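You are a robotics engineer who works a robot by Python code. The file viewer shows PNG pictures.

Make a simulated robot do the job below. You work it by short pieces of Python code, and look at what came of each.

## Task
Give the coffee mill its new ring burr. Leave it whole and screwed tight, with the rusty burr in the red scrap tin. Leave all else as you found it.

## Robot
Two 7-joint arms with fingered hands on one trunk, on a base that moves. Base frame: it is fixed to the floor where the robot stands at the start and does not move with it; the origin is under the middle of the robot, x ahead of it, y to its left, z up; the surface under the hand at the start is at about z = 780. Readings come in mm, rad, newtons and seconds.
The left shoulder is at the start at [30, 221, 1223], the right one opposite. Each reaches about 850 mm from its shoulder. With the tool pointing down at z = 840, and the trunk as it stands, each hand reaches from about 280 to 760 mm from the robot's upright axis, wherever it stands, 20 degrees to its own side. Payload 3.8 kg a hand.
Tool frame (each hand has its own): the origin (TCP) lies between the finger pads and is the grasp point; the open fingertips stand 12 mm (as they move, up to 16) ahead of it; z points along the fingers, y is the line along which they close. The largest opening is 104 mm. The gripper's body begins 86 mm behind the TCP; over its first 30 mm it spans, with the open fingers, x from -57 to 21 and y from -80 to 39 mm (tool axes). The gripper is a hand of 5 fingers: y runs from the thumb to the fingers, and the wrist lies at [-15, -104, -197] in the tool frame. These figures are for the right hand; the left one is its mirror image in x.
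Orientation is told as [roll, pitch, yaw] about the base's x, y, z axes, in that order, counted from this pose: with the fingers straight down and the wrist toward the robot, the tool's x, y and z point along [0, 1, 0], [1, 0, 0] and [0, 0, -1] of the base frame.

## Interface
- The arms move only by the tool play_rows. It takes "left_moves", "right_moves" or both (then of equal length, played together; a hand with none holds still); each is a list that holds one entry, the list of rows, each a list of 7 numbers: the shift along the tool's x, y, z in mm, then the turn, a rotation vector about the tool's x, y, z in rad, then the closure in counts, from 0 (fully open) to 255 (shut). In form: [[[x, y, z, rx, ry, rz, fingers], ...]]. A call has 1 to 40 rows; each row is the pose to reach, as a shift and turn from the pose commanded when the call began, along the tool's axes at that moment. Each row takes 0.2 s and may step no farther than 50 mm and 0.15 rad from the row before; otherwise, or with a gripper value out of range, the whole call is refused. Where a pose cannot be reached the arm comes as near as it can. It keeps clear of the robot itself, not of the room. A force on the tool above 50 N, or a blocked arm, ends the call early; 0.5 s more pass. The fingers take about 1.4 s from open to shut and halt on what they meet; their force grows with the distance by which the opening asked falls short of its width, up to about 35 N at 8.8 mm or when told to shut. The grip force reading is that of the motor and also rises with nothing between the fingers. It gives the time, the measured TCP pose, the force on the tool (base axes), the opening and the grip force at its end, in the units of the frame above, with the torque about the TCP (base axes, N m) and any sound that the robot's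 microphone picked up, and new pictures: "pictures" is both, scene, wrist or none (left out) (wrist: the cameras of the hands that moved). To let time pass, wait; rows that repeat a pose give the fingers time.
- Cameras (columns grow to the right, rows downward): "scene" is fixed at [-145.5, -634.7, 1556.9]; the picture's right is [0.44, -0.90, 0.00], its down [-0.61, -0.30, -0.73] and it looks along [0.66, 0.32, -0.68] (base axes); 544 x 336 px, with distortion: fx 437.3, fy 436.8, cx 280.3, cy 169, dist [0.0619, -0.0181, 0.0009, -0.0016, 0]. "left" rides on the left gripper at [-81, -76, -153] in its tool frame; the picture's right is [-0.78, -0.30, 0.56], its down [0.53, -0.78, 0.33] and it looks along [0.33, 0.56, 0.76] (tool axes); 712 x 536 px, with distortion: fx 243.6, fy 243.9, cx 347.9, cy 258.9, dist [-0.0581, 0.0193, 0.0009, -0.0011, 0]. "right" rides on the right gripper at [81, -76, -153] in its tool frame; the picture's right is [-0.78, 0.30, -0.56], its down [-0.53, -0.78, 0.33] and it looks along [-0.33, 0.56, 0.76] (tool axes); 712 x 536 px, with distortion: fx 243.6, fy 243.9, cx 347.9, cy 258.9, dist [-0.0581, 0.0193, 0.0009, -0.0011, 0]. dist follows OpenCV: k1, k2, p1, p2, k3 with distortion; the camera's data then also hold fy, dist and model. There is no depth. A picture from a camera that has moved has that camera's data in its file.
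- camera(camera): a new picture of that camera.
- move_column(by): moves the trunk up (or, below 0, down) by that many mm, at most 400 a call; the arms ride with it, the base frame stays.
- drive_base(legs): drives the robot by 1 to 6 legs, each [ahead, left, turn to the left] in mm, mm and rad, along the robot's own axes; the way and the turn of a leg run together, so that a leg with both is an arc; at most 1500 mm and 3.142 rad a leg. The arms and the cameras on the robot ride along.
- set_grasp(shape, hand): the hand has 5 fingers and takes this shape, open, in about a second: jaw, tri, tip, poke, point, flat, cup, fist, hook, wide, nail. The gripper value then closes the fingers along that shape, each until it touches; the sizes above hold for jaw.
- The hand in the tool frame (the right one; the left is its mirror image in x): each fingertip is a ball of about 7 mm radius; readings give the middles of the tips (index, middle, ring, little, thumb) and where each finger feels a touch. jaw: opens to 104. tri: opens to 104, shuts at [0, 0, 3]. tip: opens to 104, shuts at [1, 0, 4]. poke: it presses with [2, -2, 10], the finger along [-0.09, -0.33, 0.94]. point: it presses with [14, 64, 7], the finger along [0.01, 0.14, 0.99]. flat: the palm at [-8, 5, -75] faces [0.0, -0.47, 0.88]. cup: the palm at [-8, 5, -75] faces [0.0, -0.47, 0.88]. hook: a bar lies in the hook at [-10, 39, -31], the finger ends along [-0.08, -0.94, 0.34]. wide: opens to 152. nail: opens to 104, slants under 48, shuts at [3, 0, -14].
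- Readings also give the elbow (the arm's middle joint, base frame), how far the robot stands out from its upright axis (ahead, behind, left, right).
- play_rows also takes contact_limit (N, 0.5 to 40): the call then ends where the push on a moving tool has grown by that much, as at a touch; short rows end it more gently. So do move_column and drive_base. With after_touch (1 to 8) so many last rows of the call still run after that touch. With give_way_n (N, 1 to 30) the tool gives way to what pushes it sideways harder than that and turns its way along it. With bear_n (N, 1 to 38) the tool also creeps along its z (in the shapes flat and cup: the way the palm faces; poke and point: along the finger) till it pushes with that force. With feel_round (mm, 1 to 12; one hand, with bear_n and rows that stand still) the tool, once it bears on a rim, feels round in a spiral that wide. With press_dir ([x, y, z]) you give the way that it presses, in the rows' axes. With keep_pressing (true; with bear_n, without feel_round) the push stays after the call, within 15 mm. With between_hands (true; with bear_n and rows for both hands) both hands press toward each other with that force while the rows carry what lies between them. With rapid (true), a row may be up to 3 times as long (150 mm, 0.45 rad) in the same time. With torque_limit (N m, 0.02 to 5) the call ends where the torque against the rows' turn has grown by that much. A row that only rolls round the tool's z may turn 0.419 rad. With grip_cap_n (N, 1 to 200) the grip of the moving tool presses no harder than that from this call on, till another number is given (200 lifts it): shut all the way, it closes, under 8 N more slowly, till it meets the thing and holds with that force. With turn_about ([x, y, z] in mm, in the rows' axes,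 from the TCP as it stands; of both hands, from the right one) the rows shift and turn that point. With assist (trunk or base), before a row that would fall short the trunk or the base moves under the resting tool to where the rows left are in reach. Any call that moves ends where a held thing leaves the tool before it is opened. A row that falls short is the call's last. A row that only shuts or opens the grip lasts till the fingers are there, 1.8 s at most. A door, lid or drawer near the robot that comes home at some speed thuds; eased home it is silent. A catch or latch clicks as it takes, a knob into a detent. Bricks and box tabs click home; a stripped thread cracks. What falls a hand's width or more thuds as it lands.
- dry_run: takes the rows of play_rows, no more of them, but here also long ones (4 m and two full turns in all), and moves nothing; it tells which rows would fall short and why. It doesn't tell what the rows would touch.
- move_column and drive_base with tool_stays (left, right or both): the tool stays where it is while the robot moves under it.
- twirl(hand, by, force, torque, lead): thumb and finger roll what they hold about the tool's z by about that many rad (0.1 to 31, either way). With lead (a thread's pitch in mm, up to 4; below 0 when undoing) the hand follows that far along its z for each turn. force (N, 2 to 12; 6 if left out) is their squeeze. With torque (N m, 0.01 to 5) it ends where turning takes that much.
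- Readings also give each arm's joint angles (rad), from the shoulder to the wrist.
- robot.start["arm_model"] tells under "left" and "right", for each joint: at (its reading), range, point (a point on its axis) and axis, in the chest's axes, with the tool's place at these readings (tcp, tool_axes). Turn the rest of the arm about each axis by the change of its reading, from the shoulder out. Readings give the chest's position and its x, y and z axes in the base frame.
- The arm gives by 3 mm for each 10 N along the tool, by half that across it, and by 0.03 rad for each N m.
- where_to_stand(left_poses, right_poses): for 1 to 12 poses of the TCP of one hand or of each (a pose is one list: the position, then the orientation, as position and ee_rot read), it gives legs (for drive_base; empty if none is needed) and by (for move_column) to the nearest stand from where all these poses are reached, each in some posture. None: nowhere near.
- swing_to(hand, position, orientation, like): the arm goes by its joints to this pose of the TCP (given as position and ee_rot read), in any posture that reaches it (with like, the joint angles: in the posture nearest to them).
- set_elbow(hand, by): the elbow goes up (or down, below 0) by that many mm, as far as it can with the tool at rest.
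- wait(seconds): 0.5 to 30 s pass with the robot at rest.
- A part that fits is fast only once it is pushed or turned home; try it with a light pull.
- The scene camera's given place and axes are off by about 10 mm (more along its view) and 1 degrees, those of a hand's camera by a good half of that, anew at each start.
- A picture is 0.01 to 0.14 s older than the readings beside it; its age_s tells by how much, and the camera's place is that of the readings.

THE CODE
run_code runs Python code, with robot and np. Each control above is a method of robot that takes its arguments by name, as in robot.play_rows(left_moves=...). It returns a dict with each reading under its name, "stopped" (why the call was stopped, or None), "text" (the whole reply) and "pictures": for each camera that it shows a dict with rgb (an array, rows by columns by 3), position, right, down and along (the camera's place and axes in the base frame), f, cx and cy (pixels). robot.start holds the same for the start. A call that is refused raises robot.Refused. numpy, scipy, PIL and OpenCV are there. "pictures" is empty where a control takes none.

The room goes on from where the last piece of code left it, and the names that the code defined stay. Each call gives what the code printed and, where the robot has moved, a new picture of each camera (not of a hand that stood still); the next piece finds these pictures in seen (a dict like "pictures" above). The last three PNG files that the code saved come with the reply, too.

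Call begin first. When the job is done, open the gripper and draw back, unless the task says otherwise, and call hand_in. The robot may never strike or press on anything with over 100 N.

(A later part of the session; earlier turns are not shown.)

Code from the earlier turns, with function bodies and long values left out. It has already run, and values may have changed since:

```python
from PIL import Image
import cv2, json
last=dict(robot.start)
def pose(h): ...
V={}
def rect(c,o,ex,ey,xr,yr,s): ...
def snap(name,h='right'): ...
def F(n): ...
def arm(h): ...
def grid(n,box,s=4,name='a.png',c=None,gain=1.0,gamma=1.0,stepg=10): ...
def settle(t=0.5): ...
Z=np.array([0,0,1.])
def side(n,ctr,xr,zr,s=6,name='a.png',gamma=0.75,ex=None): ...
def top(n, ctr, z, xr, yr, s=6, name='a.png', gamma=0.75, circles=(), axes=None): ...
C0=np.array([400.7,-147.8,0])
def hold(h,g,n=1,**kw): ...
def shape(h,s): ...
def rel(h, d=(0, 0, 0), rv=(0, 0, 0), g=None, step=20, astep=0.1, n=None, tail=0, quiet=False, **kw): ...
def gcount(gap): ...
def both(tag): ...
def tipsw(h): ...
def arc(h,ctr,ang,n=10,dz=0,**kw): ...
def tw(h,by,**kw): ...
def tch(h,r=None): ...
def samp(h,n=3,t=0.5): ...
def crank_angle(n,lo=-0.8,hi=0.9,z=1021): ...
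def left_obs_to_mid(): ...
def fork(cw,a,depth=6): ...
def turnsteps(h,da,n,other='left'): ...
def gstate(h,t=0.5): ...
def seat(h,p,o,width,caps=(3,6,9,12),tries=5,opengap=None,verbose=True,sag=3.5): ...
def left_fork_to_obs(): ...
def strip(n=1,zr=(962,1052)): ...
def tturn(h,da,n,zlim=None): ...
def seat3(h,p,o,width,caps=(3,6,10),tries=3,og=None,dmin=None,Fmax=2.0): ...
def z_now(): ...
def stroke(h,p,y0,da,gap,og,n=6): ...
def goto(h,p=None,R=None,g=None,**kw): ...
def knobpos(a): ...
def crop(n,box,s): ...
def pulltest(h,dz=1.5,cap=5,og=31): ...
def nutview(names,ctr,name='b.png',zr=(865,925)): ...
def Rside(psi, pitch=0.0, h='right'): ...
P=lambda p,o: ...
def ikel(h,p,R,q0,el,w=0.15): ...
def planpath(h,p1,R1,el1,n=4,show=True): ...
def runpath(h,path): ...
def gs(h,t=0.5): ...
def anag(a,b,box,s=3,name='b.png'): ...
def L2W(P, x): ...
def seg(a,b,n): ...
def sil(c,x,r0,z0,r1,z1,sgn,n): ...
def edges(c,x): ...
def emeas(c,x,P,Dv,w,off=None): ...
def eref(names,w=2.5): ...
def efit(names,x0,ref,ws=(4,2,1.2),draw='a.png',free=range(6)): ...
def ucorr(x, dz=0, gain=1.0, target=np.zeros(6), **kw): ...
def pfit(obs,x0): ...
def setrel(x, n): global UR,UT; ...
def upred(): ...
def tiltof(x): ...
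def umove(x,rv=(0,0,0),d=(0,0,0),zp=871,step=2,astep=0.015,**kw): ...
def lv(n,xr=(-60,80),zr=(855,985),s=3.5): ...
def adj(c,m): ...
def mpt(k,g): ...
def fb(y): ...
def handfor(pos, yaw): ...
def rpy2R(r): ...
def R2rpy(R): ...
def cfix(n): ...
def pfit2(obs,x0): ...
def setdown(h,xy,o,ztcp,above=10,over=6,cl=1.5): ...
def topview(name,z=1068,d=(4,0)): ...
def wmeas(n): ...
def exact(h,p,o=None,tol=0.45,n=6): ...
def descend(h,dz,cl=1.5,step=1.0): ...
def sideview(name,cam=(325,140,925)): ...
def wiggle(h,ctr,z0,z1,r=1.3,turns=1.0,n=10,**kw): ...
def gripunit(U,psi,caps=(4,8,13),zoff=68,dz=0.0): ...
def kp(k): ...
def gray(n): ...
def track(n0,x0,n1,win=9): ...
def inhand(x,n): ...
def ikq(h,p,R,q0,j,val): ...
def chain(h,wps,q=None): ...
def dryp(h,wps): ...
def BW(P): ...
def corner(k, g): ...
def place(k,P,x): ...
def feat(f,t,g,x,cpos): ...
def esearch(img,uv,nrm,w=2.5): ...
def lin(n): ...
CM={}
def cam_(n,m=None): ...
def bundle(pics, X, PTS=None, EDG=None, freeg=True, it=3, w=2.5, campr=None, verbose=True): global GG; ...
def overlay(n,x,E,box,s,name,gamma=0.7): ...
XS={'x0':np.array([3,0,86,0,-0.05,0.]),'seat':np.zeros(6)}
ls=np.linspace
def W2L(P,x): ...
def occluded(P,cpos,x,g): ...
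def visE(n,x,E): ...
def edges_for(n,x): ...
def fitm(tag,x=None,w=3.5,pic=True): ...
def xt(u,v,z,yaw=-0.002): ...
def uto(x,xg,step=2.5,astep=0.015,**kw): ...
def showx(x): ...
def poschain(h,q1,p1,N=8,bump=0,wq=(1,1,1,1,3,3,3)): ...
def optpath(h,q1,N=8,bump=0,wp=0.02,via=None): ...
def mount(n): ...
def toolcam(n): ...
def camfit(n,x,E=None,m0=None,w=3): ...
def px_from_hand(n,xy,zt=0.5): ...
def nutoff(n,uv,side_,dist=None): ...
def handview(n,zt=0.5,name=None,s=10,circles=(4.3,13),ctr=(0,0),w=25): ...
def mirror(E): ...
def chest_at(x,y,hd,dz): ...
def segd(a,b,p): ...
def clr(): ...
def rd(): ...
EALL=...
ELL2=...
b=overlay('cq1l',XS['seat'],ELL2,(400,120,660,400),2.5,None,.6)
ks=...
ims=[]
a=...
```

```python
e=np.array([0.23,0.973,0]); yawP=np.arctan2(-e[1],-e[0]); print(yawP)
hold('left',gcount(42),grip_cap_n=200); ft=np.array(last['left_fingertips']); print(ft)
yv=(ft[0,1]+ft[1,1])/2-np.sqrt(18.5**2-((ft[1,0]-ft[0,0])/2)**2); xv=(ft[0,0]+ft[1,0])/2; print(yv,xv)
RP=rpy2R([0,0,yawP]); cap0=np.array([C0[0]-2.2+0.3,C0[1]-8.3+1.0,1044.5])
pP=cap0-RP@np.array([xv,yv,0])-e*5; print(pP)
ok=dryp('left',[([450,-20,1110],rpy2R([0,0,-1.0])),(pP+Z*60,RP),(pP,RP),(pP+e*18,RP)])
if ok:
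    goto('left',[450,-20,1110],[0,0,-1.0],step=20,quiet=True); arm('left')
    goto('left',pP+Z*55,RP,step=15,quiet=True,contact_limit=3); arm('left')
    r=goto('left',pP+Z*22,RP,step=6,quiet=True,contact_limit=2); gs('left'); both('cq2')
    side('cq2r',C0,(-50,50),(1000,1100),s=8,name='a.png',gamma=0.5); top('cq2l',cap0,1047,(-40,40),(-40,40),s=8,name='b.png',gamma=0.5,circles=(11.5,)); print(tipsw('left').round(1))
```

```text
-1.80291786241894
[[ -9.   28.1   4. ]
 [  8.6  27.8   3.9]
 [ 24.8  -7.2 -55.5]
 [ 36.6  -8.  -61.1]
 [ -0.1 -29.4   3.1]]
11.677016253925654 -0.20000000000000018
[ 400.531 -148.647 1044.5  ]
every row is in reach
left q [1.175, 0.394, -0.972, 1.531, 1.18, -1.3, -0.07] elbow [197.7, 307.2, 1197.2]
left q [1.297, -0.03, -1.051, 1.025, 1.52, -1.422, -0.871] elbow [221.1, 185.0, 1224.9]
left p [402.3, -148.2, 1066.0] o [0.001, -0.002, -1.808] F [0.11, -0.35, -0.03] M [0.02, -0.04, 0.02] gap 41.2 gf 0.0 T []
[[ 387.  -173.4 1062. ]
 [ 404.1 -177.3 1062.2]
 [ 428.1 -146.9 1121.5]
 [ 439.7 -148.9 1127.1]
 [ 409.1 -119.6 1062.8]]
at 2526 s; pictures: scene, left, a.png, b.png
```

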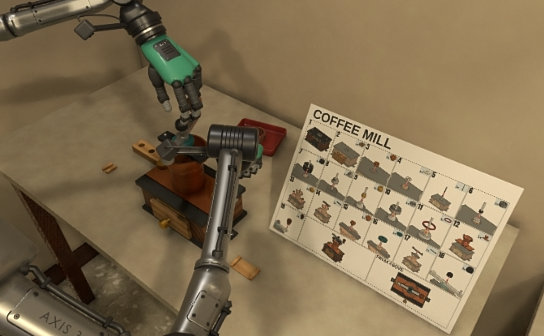

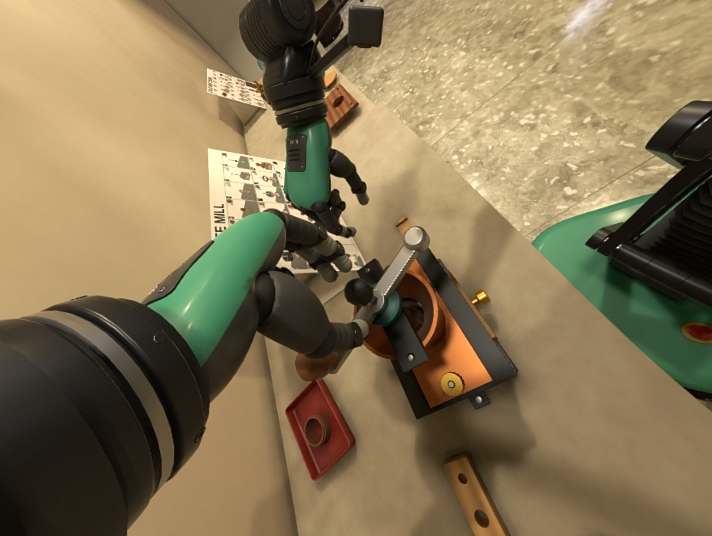

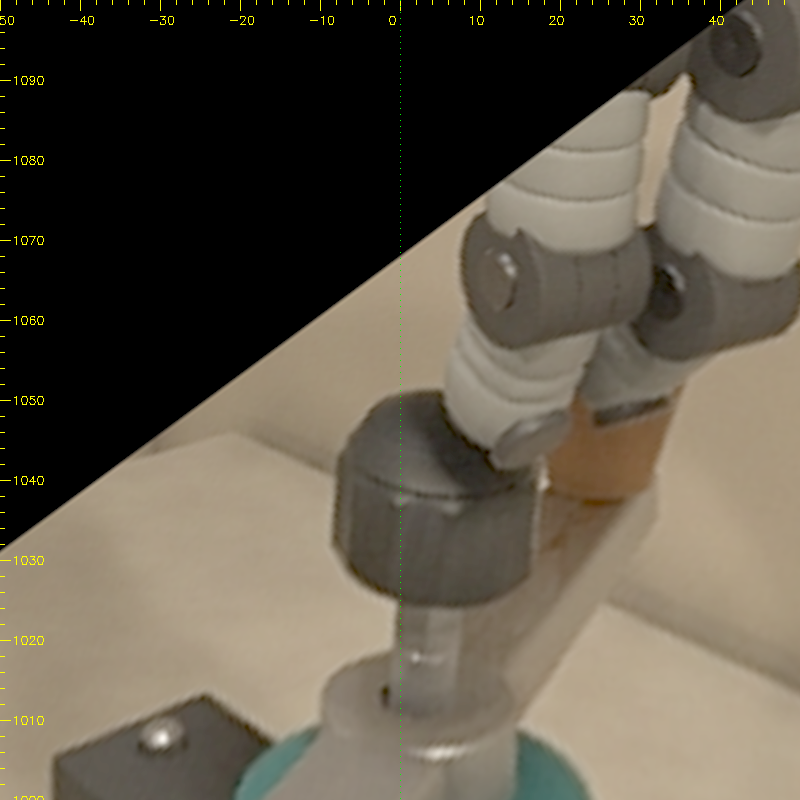

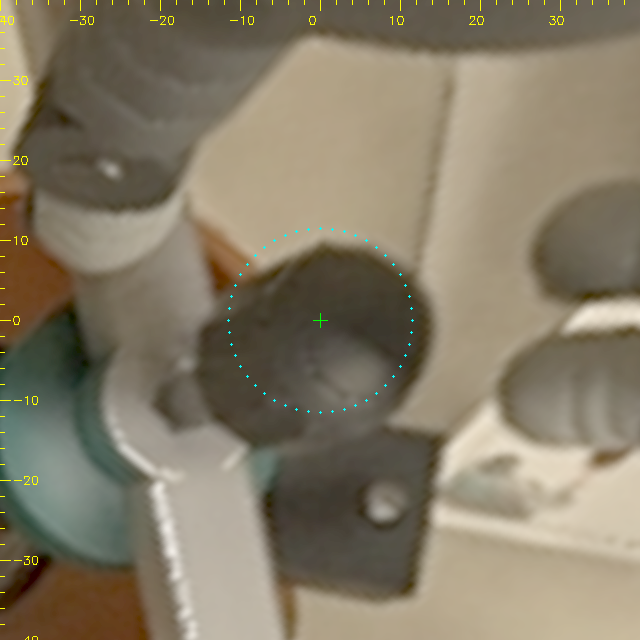

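```python
r=rel('left',[-2.2,0,-21.5],step=3,quiet=True,contact_limit=2); print(r['stopped']); gs('left'); snap('cq3r','right')
ims=[side('cq3r',C0,(-25,35),(1000,1065),s=5,name=None,gamma=0.5)]
for i in range(4):
    r=rel('left',e*2.5,step=0.8,quiet=True,contact_limit=5); Fq=gs('left'); snap('cq4r','right')
    ims.append(side('cq4r',C0,(-25,35),(1000,1065),s=5,name=None,gamma=0.5))
    if r['stopped'] or np.linalg.norm(Fq)>5: break
Image.fromarray(np.hstack(ims)).save('a.png'); snap('cq4l','left')
top('cq4l',C0,1030,(-40,40),(-50,40),s=8,name='b.png',gamma=0.5,circles=(11.5,));
```

```text
None
left p [399.9, -148.2, 1043.4] o [0.003, -0.002, -1.808] F [-0.12, -0.12, 0.13] M [0.0, 0.0, 0.03] gap 41.2 gf 0.0 T []
left p [400.2, -145.1, 1044.2] o [0.001, -0.002, -1.808] F [0.07, 0.16, -0.2] M [0.02, -0.03, -0.01] gap 41.2 gf 0.0 T []
left p [401.4, -143.7, 1044.5] o [0.001, -0.002, -1.808] F [-0.5, -0.89, 0.32] M [-0.01, 0.01, 0.0] gap 41.4 gf 0.1 T [None, [4.4, 23.2, 3.0], None, None, None]
left p [401.2, -140.8, 1043.0] o [0.001, -0.002, -1.808] F [-0.2, -1.44, 0.07] M [-0.03, -0.02, 0.0] gap 41.8 gf 0.1 T [[-7.6, 21.5, 3.1], [4.8, 23.0, 2.7], None, None, None]
left p [403.1, -139.2, 1043.2] o [0.003, -0.002, -1.808] F [-0.27, -0.92, 0.02] M [0.02, 0.02, -0.04] gap 40.9 gf 0.1 T [[-7.1, 22.2, 4.6], [4.9, 22.9, 3.4], None, None, None]
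at 2535 s; pictures: scene, left, a.png, b.png
```

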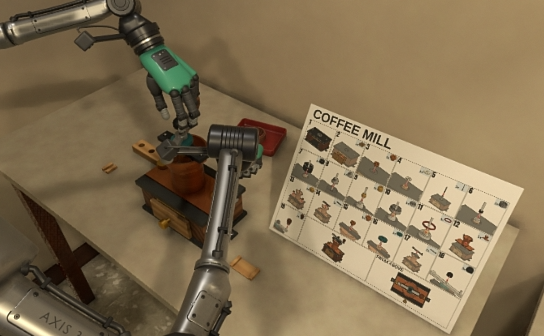

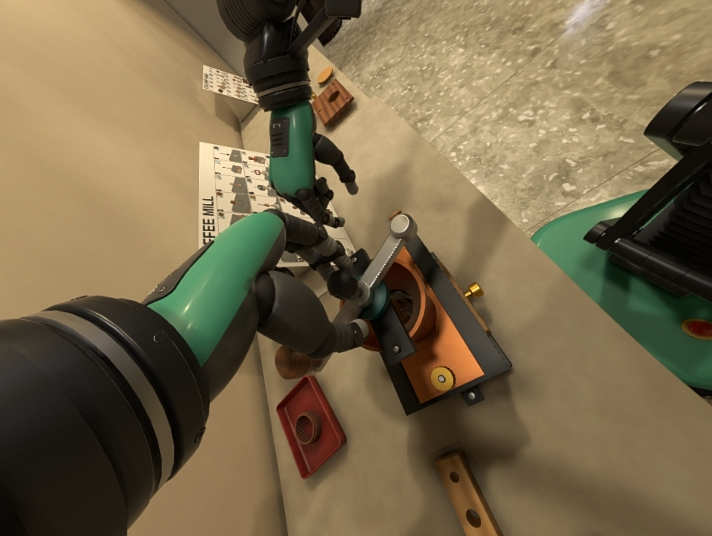

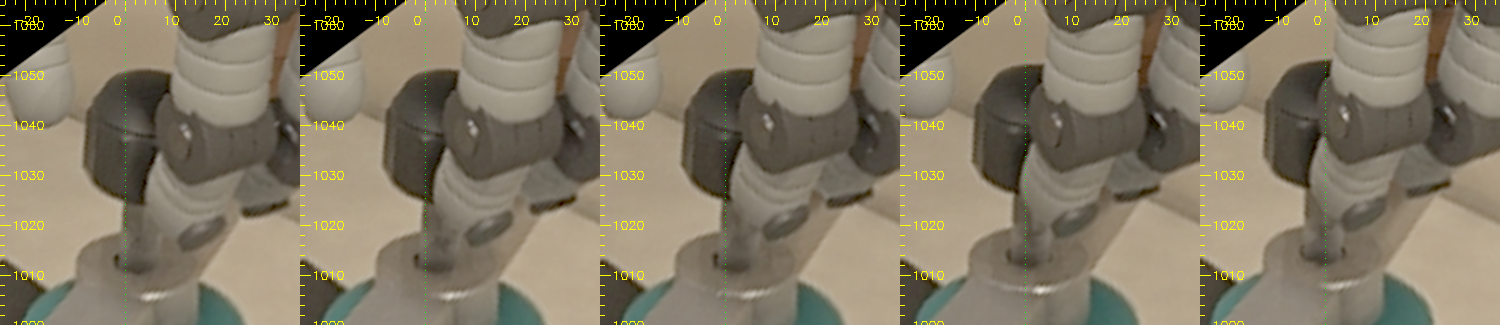

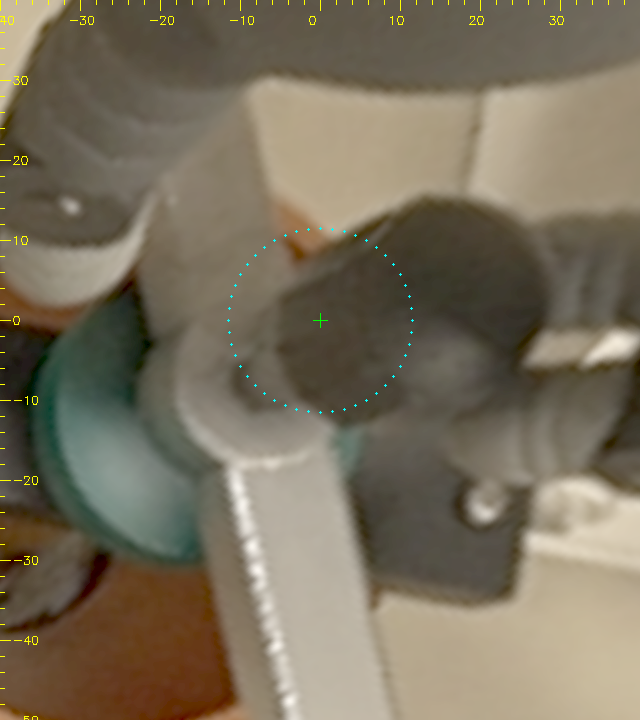

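```python
ims=[]
for i in range(5):
    r=rel('left',e*1.6,step=0.5,quiet=True,contact_limit=4); Fq=gs('left'); snap('cq5r','right')
    ims.append(side('cq5r',C0,(-25,30),(925,1065),s=6,name=None,gamma=0.5))
    if r['stopped'] or np.linalg.norm(Fq)>4 or not any(tch('left') or []): break
Image.fromarray(np.hstack(ims)).save('a.png'); snap('cq5l','left')
print([l for l in r['text'].split('\n') if 'sound' in l.lower()])
```

```text
left p [403.2, -137.3, 1043.6] o [0.001, -0.002, -1.808] F [-0.41, -1.0, 0.27] M [-0.02, 0.02, 0.01] gap 41.2 gf 0.1 T [[-6.2, 23.3, 3.2], None, None, None, None]
[]
at 2537 s; pictures: scene, a.png
```

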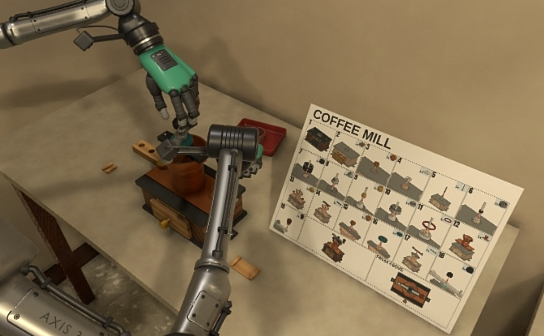

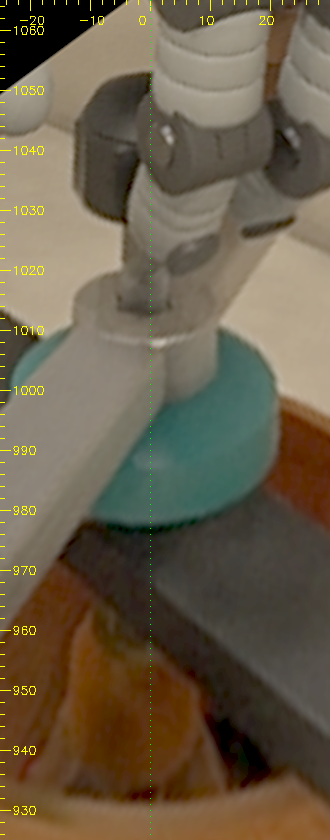

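```python
ims=[]
for i in range(5):
    r=rel('left',e*1.6,step=0.5,quiet=True,contact_limit=4); Fq=gs('left'); T=[t for t in (tch('left') or []) if t]; snap('cq5r','right')
    ims.append(side('cq5r',C0,(-25,30),(925,1065),s=6,name=None,gamma=0.5))
    print([l for l in r['text'].split('\n') if 'sound' in l.lower()],r['stopped'])
    if r['stopped'] or np.linalg.norm(Fq)>4 or (not T and np.linalg.norm(Fq)<0.6): break
Image.fromarray(np.hstack(ims)).save('a.png'); snap('cq5l','left')
```

```text
left p [402.6, -134.5, 1043.5] o [0.001, -0.002, -1.808] F [-0.3, -1.0, -0.38] M [-0.01, 0.03, 0.0] gap 42.0 gf 0.0 T [[-6.9, 23.7, 4.1], [5.0, 24.0, 2.6], None, None, None]
[] None
left p [402.7, -133.9, 1043.3] o [0.001, -0.002, -1.808] F [-0.19, -1.14, 0.12] M [0.0, -0.02, 0.01] gap 40.5 gf 0.0 T [[-8.0, 25.3, 4.2], [6.5, 24.4, 5.3], None, None, None]
[] None
left p [403.6, -132.2, 1043.5] o [0.001, -0.002, -1.808] F [-0.06, -0.23, 0.27] M [-0.01, 0.0, 0.01] gap 41.7 gf 0.1 T [None, [4.8, 23.7, 4.1], None, None, None]
[] None
left p [403.4, -129.8, 1044.7] o [0.003, -0.002, -1.808] F [0.01, -1.83, -0.1] M [-0.04, 0.02, 0.0] gap 41.5 gf 0.0 T [[-6.8, 24.1, 3.7], [5.6, 23.5, 3.9], None, None, None]
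[] None
left p [403.8, -129.1, 1044.3] o [0.001, -0.002, -1.808] F [-0.57, -2.59, 0.12] M [-0.02, 0.02, 0.01] gap 41.2 gf 0.0 T [[-6.9, 25.6, 4.4], [5.4, 26.2, 9.0], None, None, None]
[] None
at 2546 s; pictures: scene, left, a.png
```

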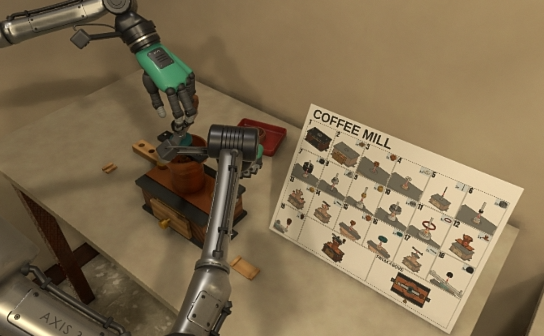

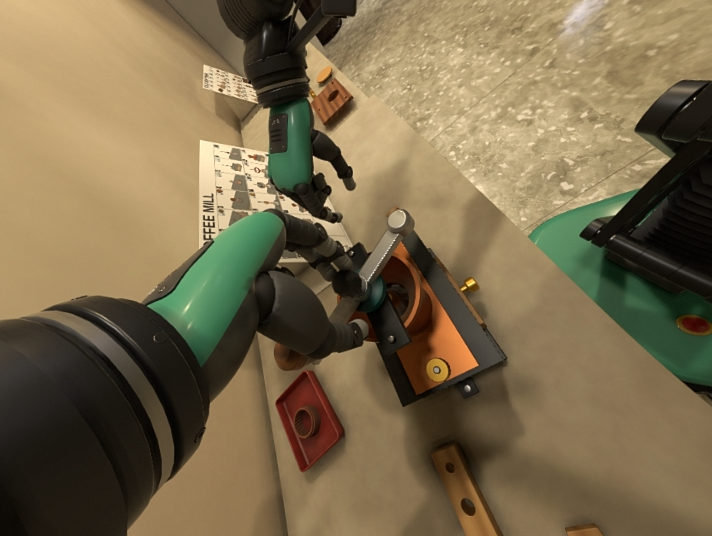

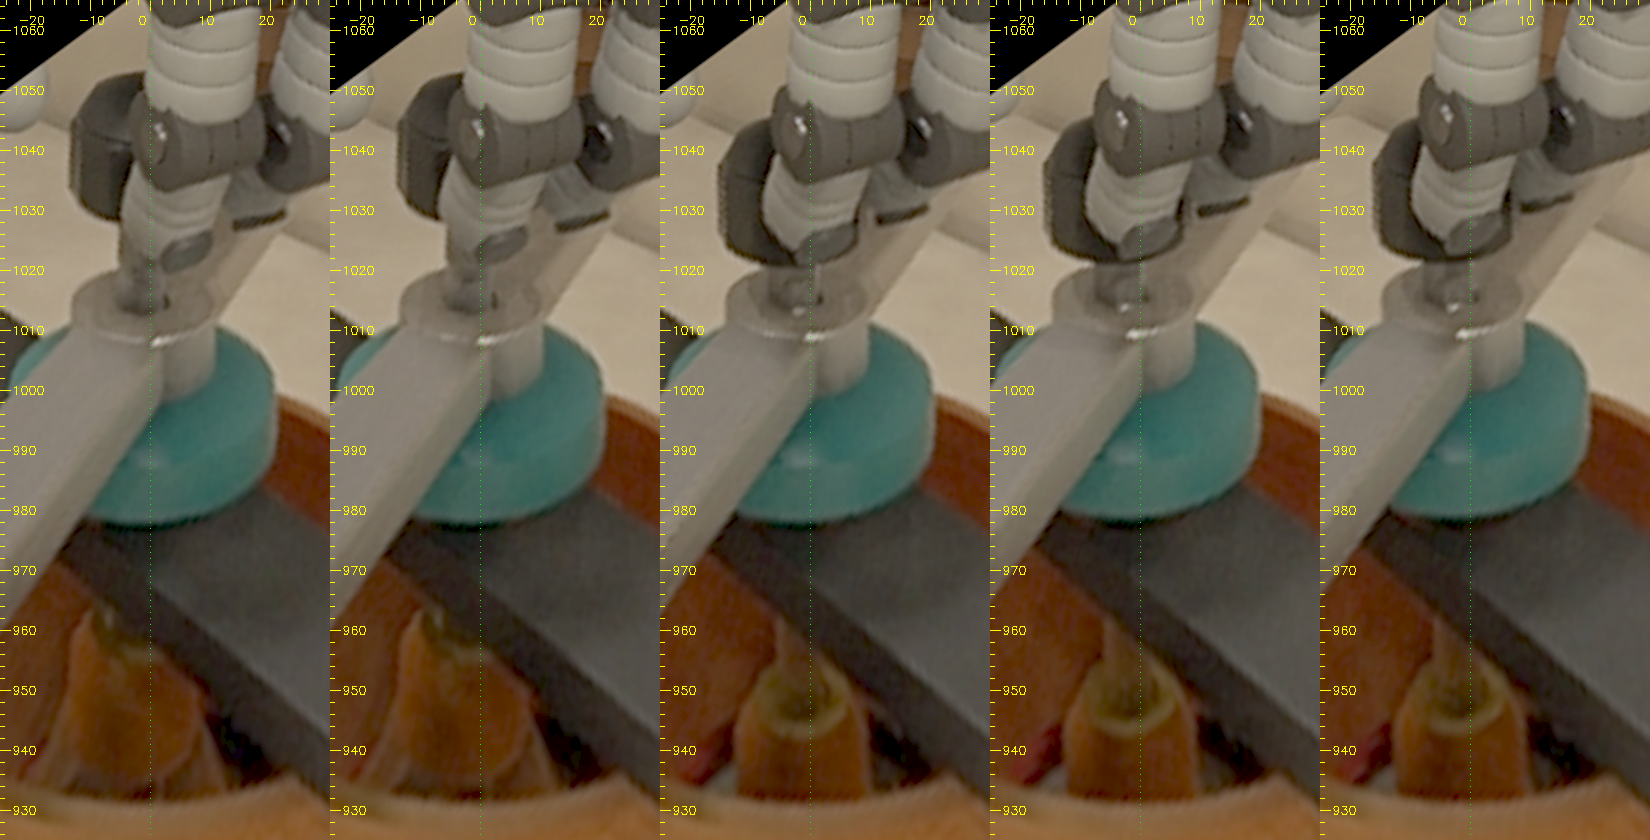

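```python
r=rel('left',-e*11,step=1.5,quiet=True); gs('left'); print([l for l in r['text'].split('\n') if 'sound' in l.lower()])
rel('left',Z*25,step=5,quiet=True,contact_limit=2); gs('left'); both('cq6')
Image.fromarray(np.hstack([side(k,C0,(-30,30),(925,1065),s=8,name=None,gamma=0.5) for k in ('cq1r','cq6r')])).save('a.png')
```

```text
left p [401.2, -139.3, 1045.8] o [0.003, -0.002, -1.808] F [0.33, -0.3, 0.06] M [0.03, 0.02, -0.04] gap 42.3 gf 0.0 T []
[]
left p [400.5, -139.3, 1068.8] o [0.003, -0.002, -1.808] F [0.38, -0.05, 0.0] M [0.01, -0.01, 0.02] gap 42.3 gf 0.0 T []
at 2551 s; pictures: scene, left, a.png
```

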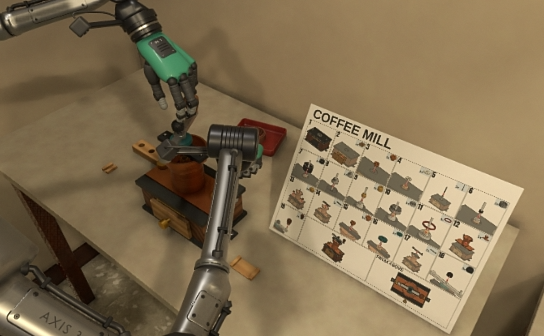

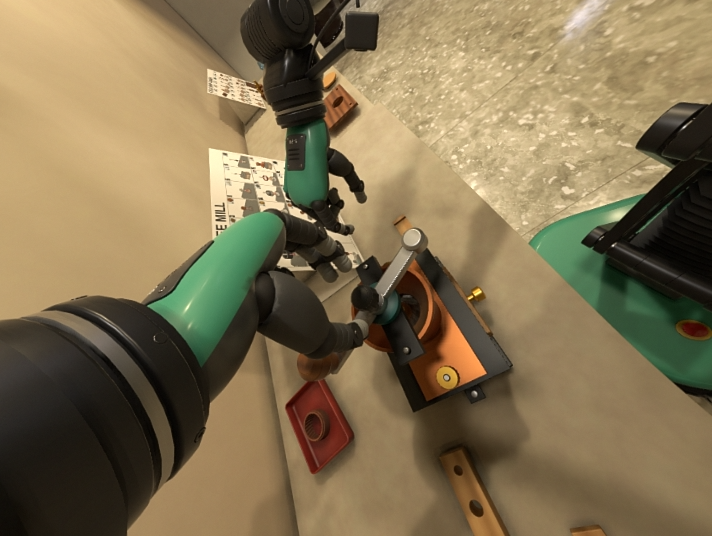

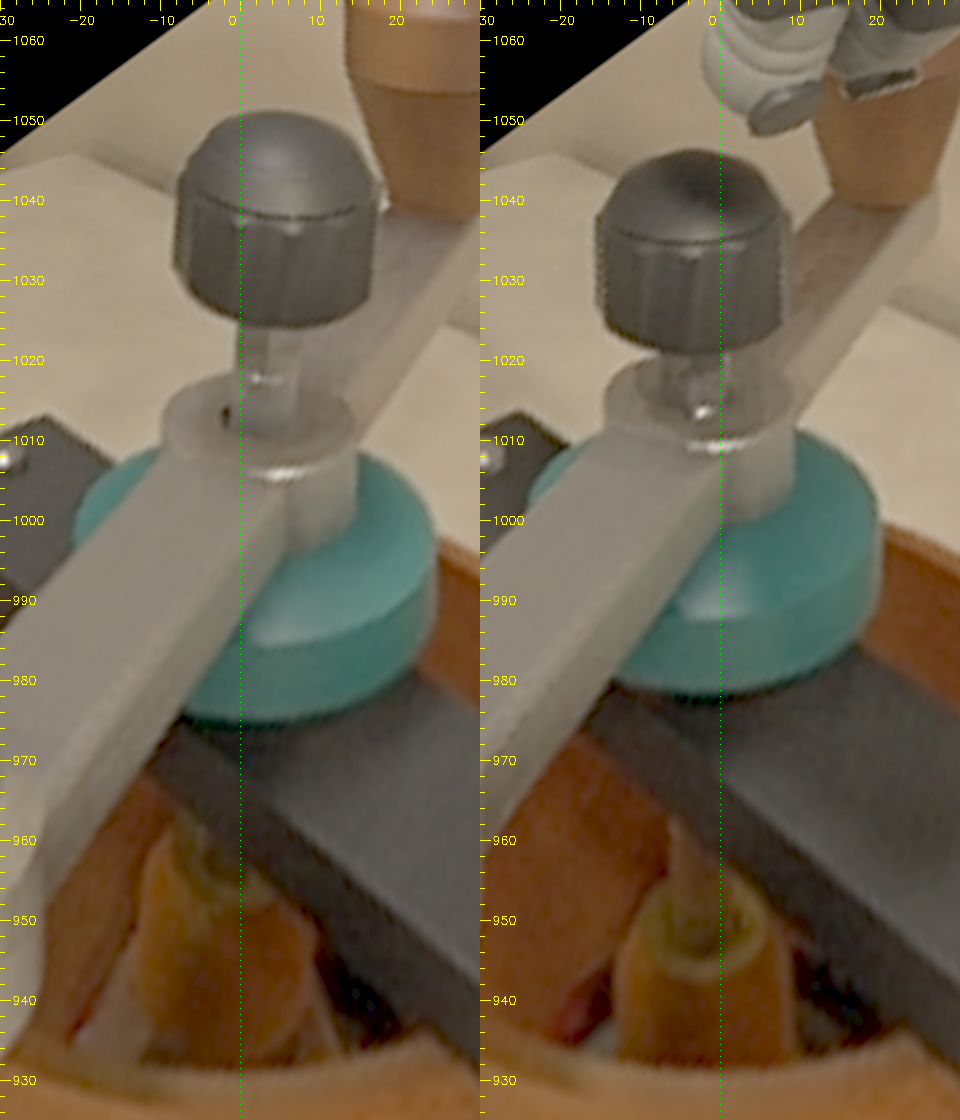

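```python
rel('left',Z*15,step=5,quiet=True); shape('left','tip'); hold('left',gcount(38),grip_cap_n=200)
pcL=np.array([C0[0]+0.8,C0[1]+4.0,1037.5])
goto('left',pcL+Z*25,RP,step=6,quiet=True,contact_limit=2); r=goto('left',pcL,RP,step=3,quiet=True,contact_limit=2); hold('left',gcount(31)); gs('left'); both('cq7')
side('cq7r',C0,(-35,35),(1000,1065),s=10,name='a.png',gamma=0.5)
Image.fromarray(np.hstack([handview('cp1r',ctr=(0,6),s=9,w=30,circles=(12,))[:,::-1],handview('cq7l',ctr=(0,6),s=9,w=30,circles=(12,)),handview('y14',ctr=(0,6),s=9,w=30,circles=(12,))])).save('b.png')
```

```text
left p [399.1, -142.3, 1038.5] o [-0.003, 0.004, -1.797] F [-0.16, -0.19, -0.06] M [0.02, 0.02, 0.0] gap 29.8 gf 0.1 T []
at 2559 s; pictures: scene, left, a.png, b.png
```

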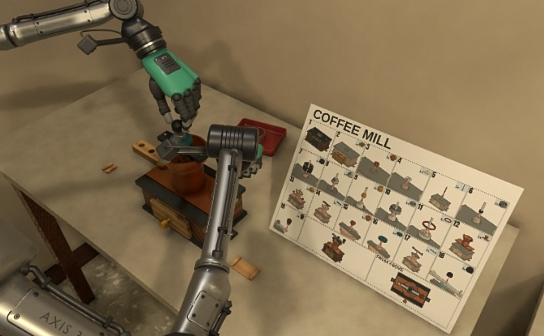

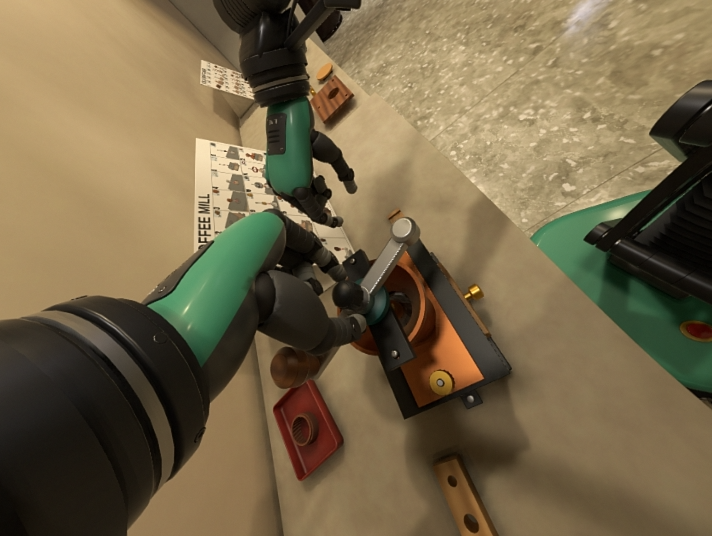

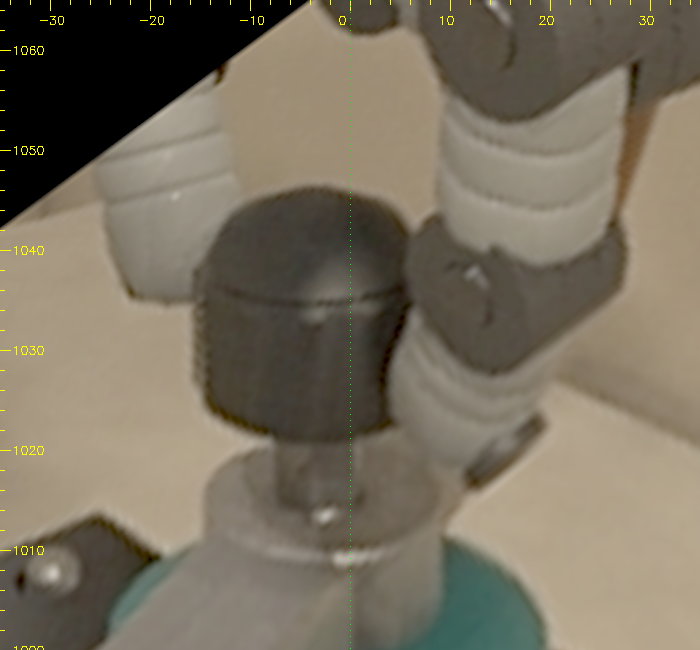

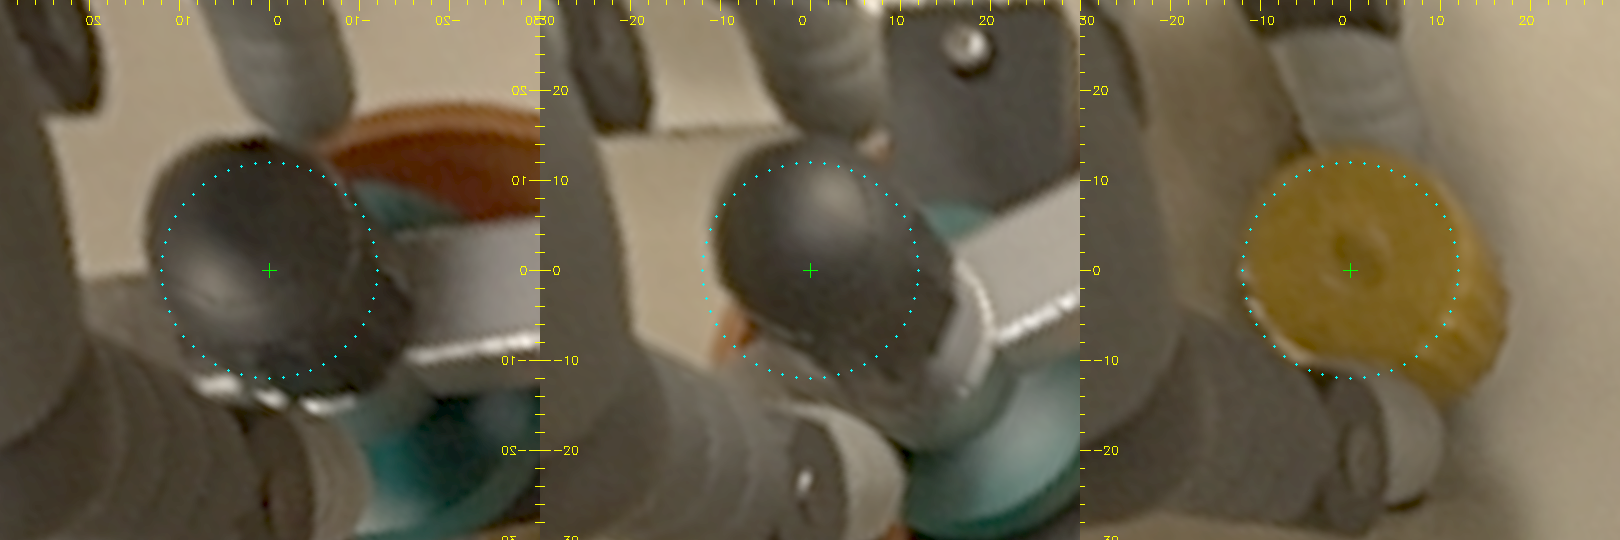

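```python
rel('left',[-0.8,-2.0,-0.8],quiet=True); gs('left')
r=tw('left',0.35,force=3); gs('left'); both('cq8'); print([l for l in r['text'].split('\n') if 'sound' in l.lower()])
Image.fromarray(np.hstack([side(k,C0,(-35,35),(1000,1065),s=10,name=None,gamma=0.5) for k in ('cq7r','cq8r')])).save('a.png')
```

```text
left p [399.4, -144.6, 1038.3] o [-0.003, 0.004, -1.797] F [0.2, -0.13, -0.24] M [0.02, 0.01, 0.0] gap 29.8 gf 0.0 T []
left pos [ 399.5 -144.4 1038.3] rot [-0.003, 0.004, -1.797] F [0.6, -0.4, -0.7] M [-0.01, -0.02, 0.0] gap 22.8 gf 0.0 stop: None
  | fingers rolled: 0.314 / strokes: 3
  tips [-0.1, 20.1, 5.1] [-0.2, -23.4, 3.8] []
left p [399.4, -144.6, 1038.3] o [-0.003, 0.004, -1.797] F [0.32, 0.41, -0.13] M [-0.03, 0.01, -0.01] gap 29.6 gf 0.0 T []
[]
at 2570 s; pictures: scene, a.png
```

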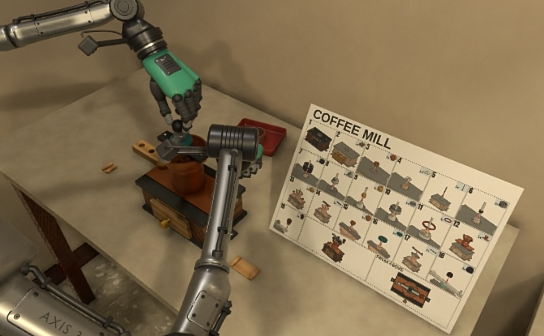

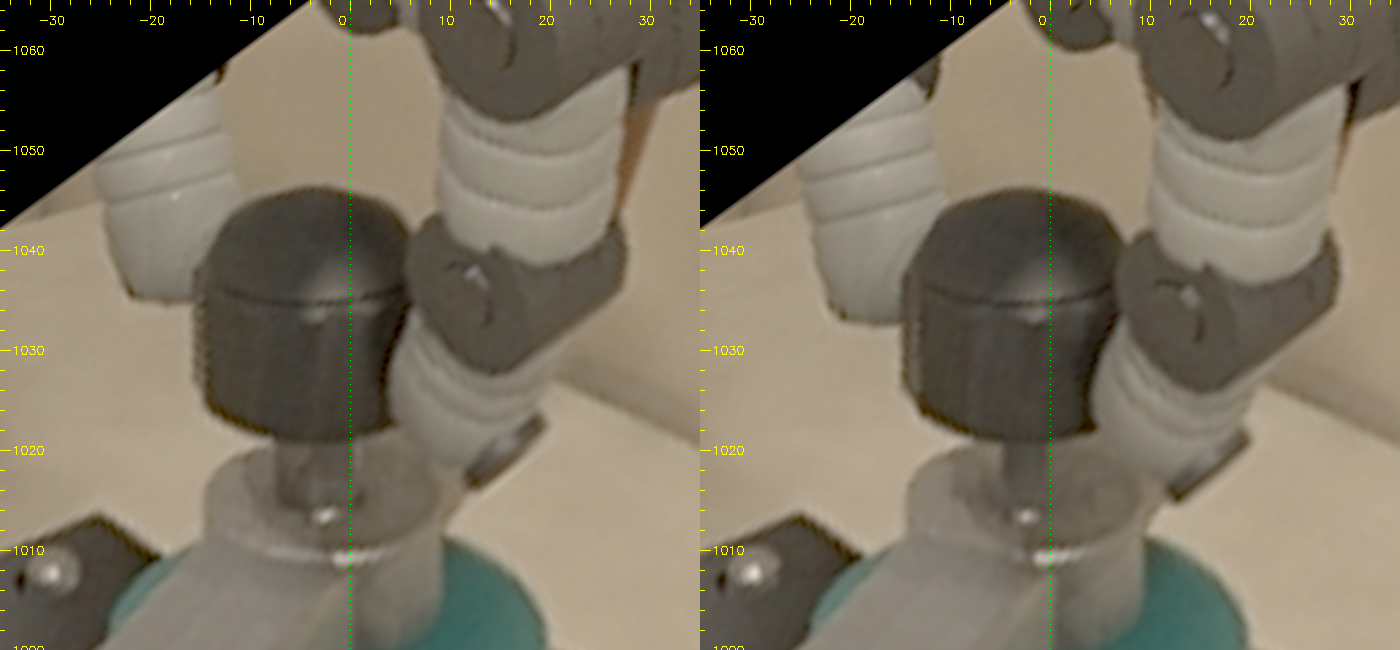

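```python
def captop(n):
    a=rect(F(n),np.array([C0[0],C0[1],0]),np.array([0.603,-0.798,0]),Z,(-8,2),(1024,1052),4).astype(float)
    g=a.mean((1,2)); i=np.argmax(g<(g[:6].mean()*0.72)); return 1052-i/4
print(captop('cq7r'),captop('cq8r'))
ims=[]
for i in range(3):
    r=tw('left',0.3,force=3); gs('left'); snap('cq9r','right'); z=captop('cq9r'); print('top',z)
    ims.append(side('cq9r',C0,(-25,25),(1000,1055),s=10,name=None,gamma=0.5))
    if z<1042 or r['stopped']: break
Image.fromarray(np.hstack(ims)).save('a.png'); snap('cq9l','left')
```

```text
1046.25 1046.0
left pos [ 399.5 -144.5 1038.3] rot [-0.003, 0.004, -1.797] F [0.4, -0.4, -0.3] M [0.01, -0.02, -0.01] gap 30.1 gf 0.0 stop: None
  | fingers rolled: 0.279 / strokes: 2
  tips [-0.5, 22.2, 3.4] [0.6, -23.3, 2.8] []
left p [399.4, -144.5, 1038.3] o [-0.003, 0.004, -1.797] F [-0.18, -0.17, 0.15] M [-0.03, 0.0, -0.02] gap 29.5 gf 0.1 T []
top 1046.25
left pos [ 399.3 -145.7 1037.8] rot [-0.003, 0.004, -1.797] F [-0.4, 0.1, 1.8] M [-0.01, -0.01, 0.01] gap 25.5 gf 0.0 stop: None
  | fingers rolled: 0.297 / strokes: 2
  tips [-1.7, 21.3, 4.9] [0.6, -24.6, 3.2] []
left p [399.3, -145.8, 1037.9] o [-0.003, 0.004, -1.797] F [-0.15, 0.32, -0.17] M [-0.04, 0.03, 0.02] gap 29.1 gf 0.2 T []
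top 1036.75
at 2586 s; pictures: scene, a.png
```

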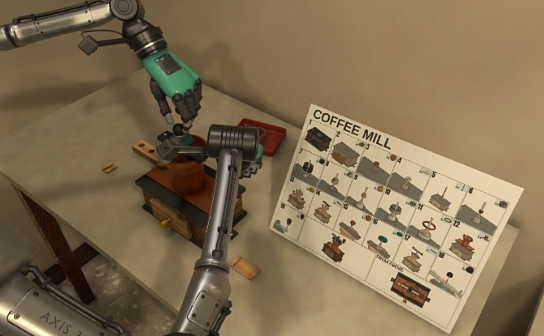

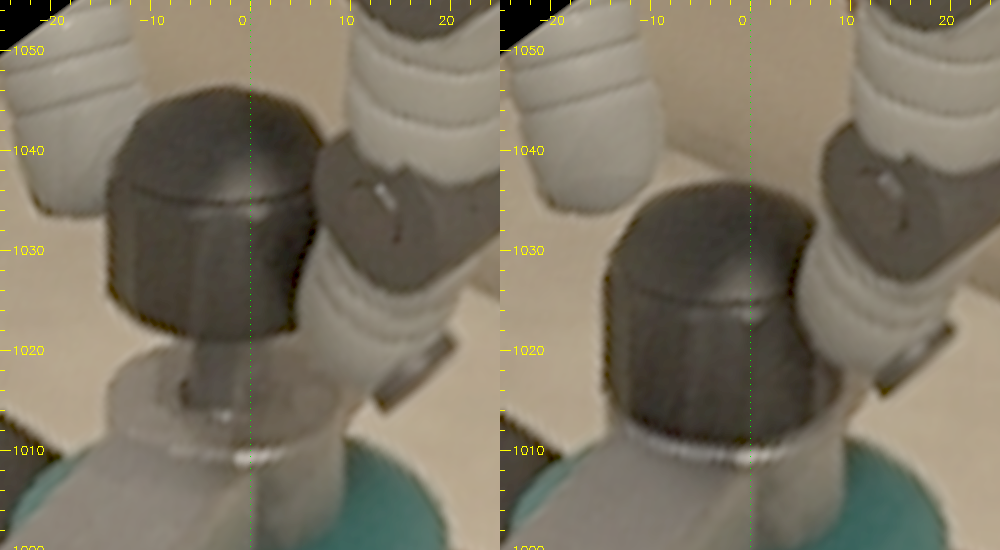

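```python
hold('left',gcount(38),grip_cap_n=200); rel('left',Z*70,step=10,quiet=True,contact_limit=3)
goto('left',[450,-10,1100],[0,0,-1.0],step=20,quiet=True); shape('left','tri'); hold('left',gcount(8)); goto('left',[470,80,1040],[0,-0.6,-1.1],step=20,quiet=True); arm('left')
goto('right',[350,-300,1105],[0,0,0.5],step=20,quiet=True); shape('right','tri'); hold('right',gcount(46),grip_cap_n=200)
kn=knobpos(1.75); kn[2]=1049.5
print(dryp('right',[(kn+Z*50,rpy2R([0,0,0.9])),(kn,rpy2R([0,0,0.9]))]+[(knobpos(1.75-a),rpy2R([0,0,0.9-a])) for a in (0.45,0.9,1.3)]))
goto('right',kn+Z*55,[0,0,0.9],step=20,quiet=True); goto('right',kn+Z*25,[0,0,0.9],step=8,quiet=True,contact_limit=3); settle(); arm('right'); snap('cr0','right')
top('cr0',kn,1056,(-40,40),(-40,40),s=8,name='a.png',gamma=0.7,circles=(10,16)); print(kn)
```

```text
left q [0.641, 0.702, -0.651, 1.559, 1.808, -0.77, -0.983] elbow [94.6, 396.1, 1119.9]
every row is in reach
True
right q [0.867, 0.55, -0.574, 1.566, 1.103, -1.407, -0.321] elbow [146.6, -362.7, 1145.0]
[ 474.007 -134.521 1049.5  ]
at 2606 s; pictures: scene, right, left, a.png
```

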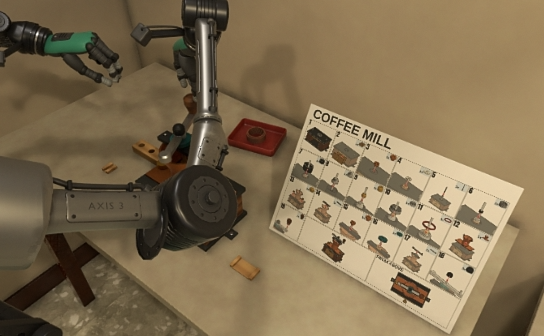

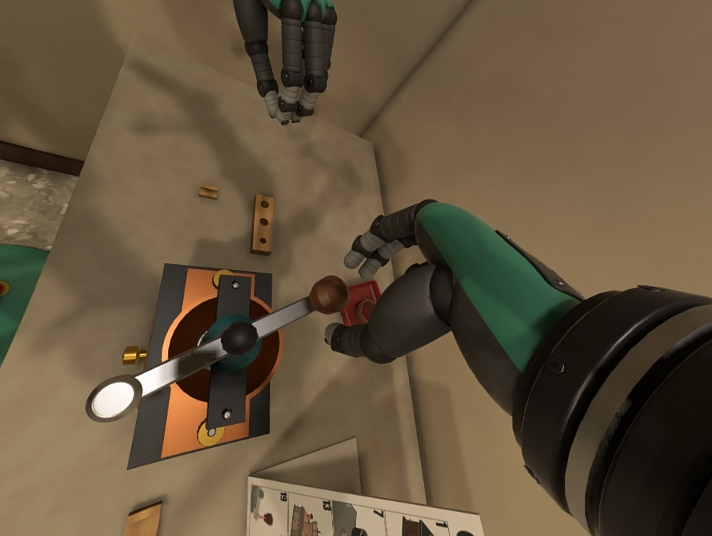

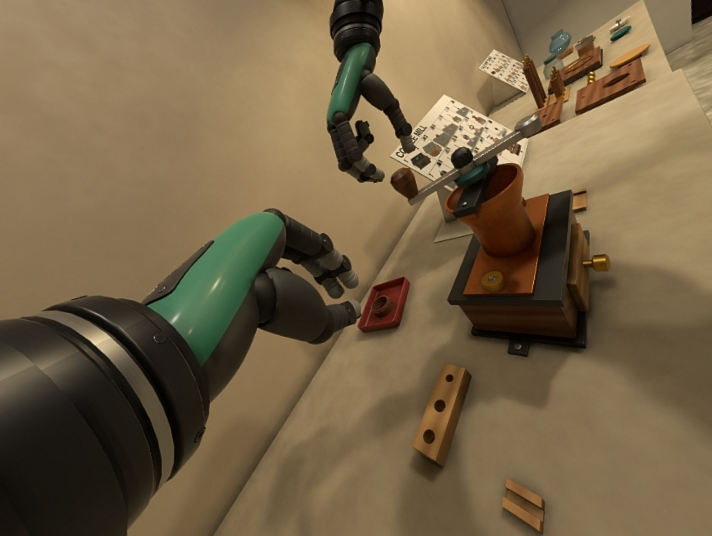

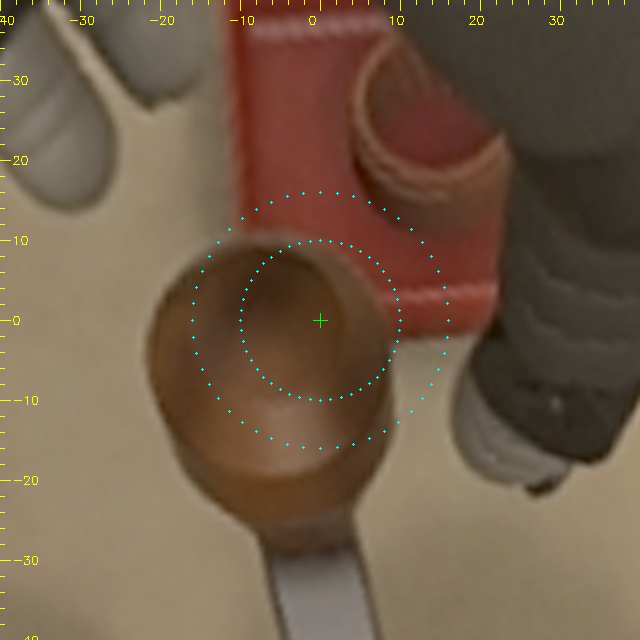

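```python
def knob_turn(kn,yaw,arcs):
    goto('right',kn+Z*25,[0,0,yaw],step=8,quiet=True,astep=0.14)
    r=goto('right',kn,[0,0,yaw],step=4,quiet=True,contact_limit=3)
    if r['stopped']: return None
    if not seat3('right',kn,[0,0,yaw],32,caps=(3,6),og=44,Fmax=3): return None
    for a in arcs:
        r=arc('right',C0,a,max(6,int(abs(a)/0.075)),contact_limit=8); gs('right')
        if r['stopped']: break
    p=pose('right')[0]; print('crank',np.arctan2(p[0]-C0[0],-(p[1]-C0[1])))
    hold('right',gcount(46),grip_cap_n=200); rel('right',Z*28,step=8,quiet=True); arm('right'); return p
p1=knob_turn(np.array([474.8,-127.7,1049.5]),0.9,[-1.3])
snap('cr1','right')
if p1 is not None:
    a1=np.arctan2(p1[0]-C0[0],-(p1[1]-C0[1])); p1[2]=1049.5
    p2=knob_turn(p1,0.95,[-0.85-a1,0.52]); snap('cr2','right')
    top('cr2',C0,1014,(-110,110),(-80,80),s=4,name='a.png',gamma=0.7,circles=(12,75))
```

```text
try 0 cap 3 gap 25.6 gf 3.1 d 42.2 F [0.41 0.08 0.11] nt 3 [ 475.  -128.7 1050.2] ok
  try 0 cap 6 gap 24.8 gf 5.5 d 40.9 F [0.23 0.3  0.61] nt 3 [ 474.8 -128.8 1050.1] ok
right pos [ 437.8 -213.5 1049.9] rot [-0.001, -0.007, -0.402] F [0.9, 0.1, 0.3] M [0.01, -0.01, 0.0] gap 25.7 gf 6.3 stop: None
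  | right joints allow a turn about the tool's z of: [1.92, -3.84]
right p [437.8, -213.6, 1049.8] o [-0.003, -0.007, -0.402] F [0.02, -0.57, 0.54] M [0.0, 0.03, 0.01] gap 25.5 gf 5.8 T [[6.9, 13.7, 4.7], [-5.9, 14.2, 4.1], None, None, [0.3, -16.1, 3.1]]
crank 0.5133990510833197
right q [0.703, 0.592, -0.548, 1.944, 0.342, -1.801, 0.949] elbow [114.1, -372.8, 1117.4]
  try 0 cap 3 gap 28.3 gf 3.4 d 41.8 F [-0.08  0.04  0.37] nt 3 [ 436.1 -213.7 1051.7] ok
  try 0 cap 6 gap 26.7 gf 6.3 d 40.7 F [-0.02 -0.46 -0.03] nt 3 [ 436.2 -213.8 1051.7] ok
right pos [ 343.3 -196.3 1049.6] rot [0.005, 0.002, -0.417] F [-0.3, -0.5, 1.6] M [0.01, -0.02, 0.02] gap 26.3 gf 6.3 stop: None
  | right joints allow a turn about the tool's z of: [0.175, -4.363]
right p [343.3, -196.4, 1049.5] o [0.006, 0.003, -0.413] F [-0.15, 0.22, 0.71] M [0.04, 0.02, 0.03] gap 26.3 gf 6.4 T [[6.1, 16.4, 4.0], [-7.2, 15.1, 4.2], None, None, [0.4, -14.8, 2.9]]
right pos [ 375.7 -219.4 1049.1] rot [0.004, 0.001, 0.11] F [0.0, 0.3, 0.2] M [-0.01, 0.01, -0.01] gap 26.8 gf 5.8 stop: None
  | right joints allow a turn about the tool's z of: [0.873, -3.665]
right p [375.8, -219.5, 1048.9] o [0.004, -0.001, 0.108] F [-0.37, 0.44, 0.24] M [-0.02, 0.04, 0.04] gap 26.8 gf 6.0 T [[5.4, 14.9, 4.1], [-6.7, 15.0, 3.9], None, None, [0.7, -15.1, 3.8]]
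crank -0.33424990341600364
right q [0.457, 0.834, -0.339, 2.196, 0.714, -1.56, 0.581] elbow [50.3, -439.5, 1125.7]
at 2643 s; pictures: scene, right, a.png
```

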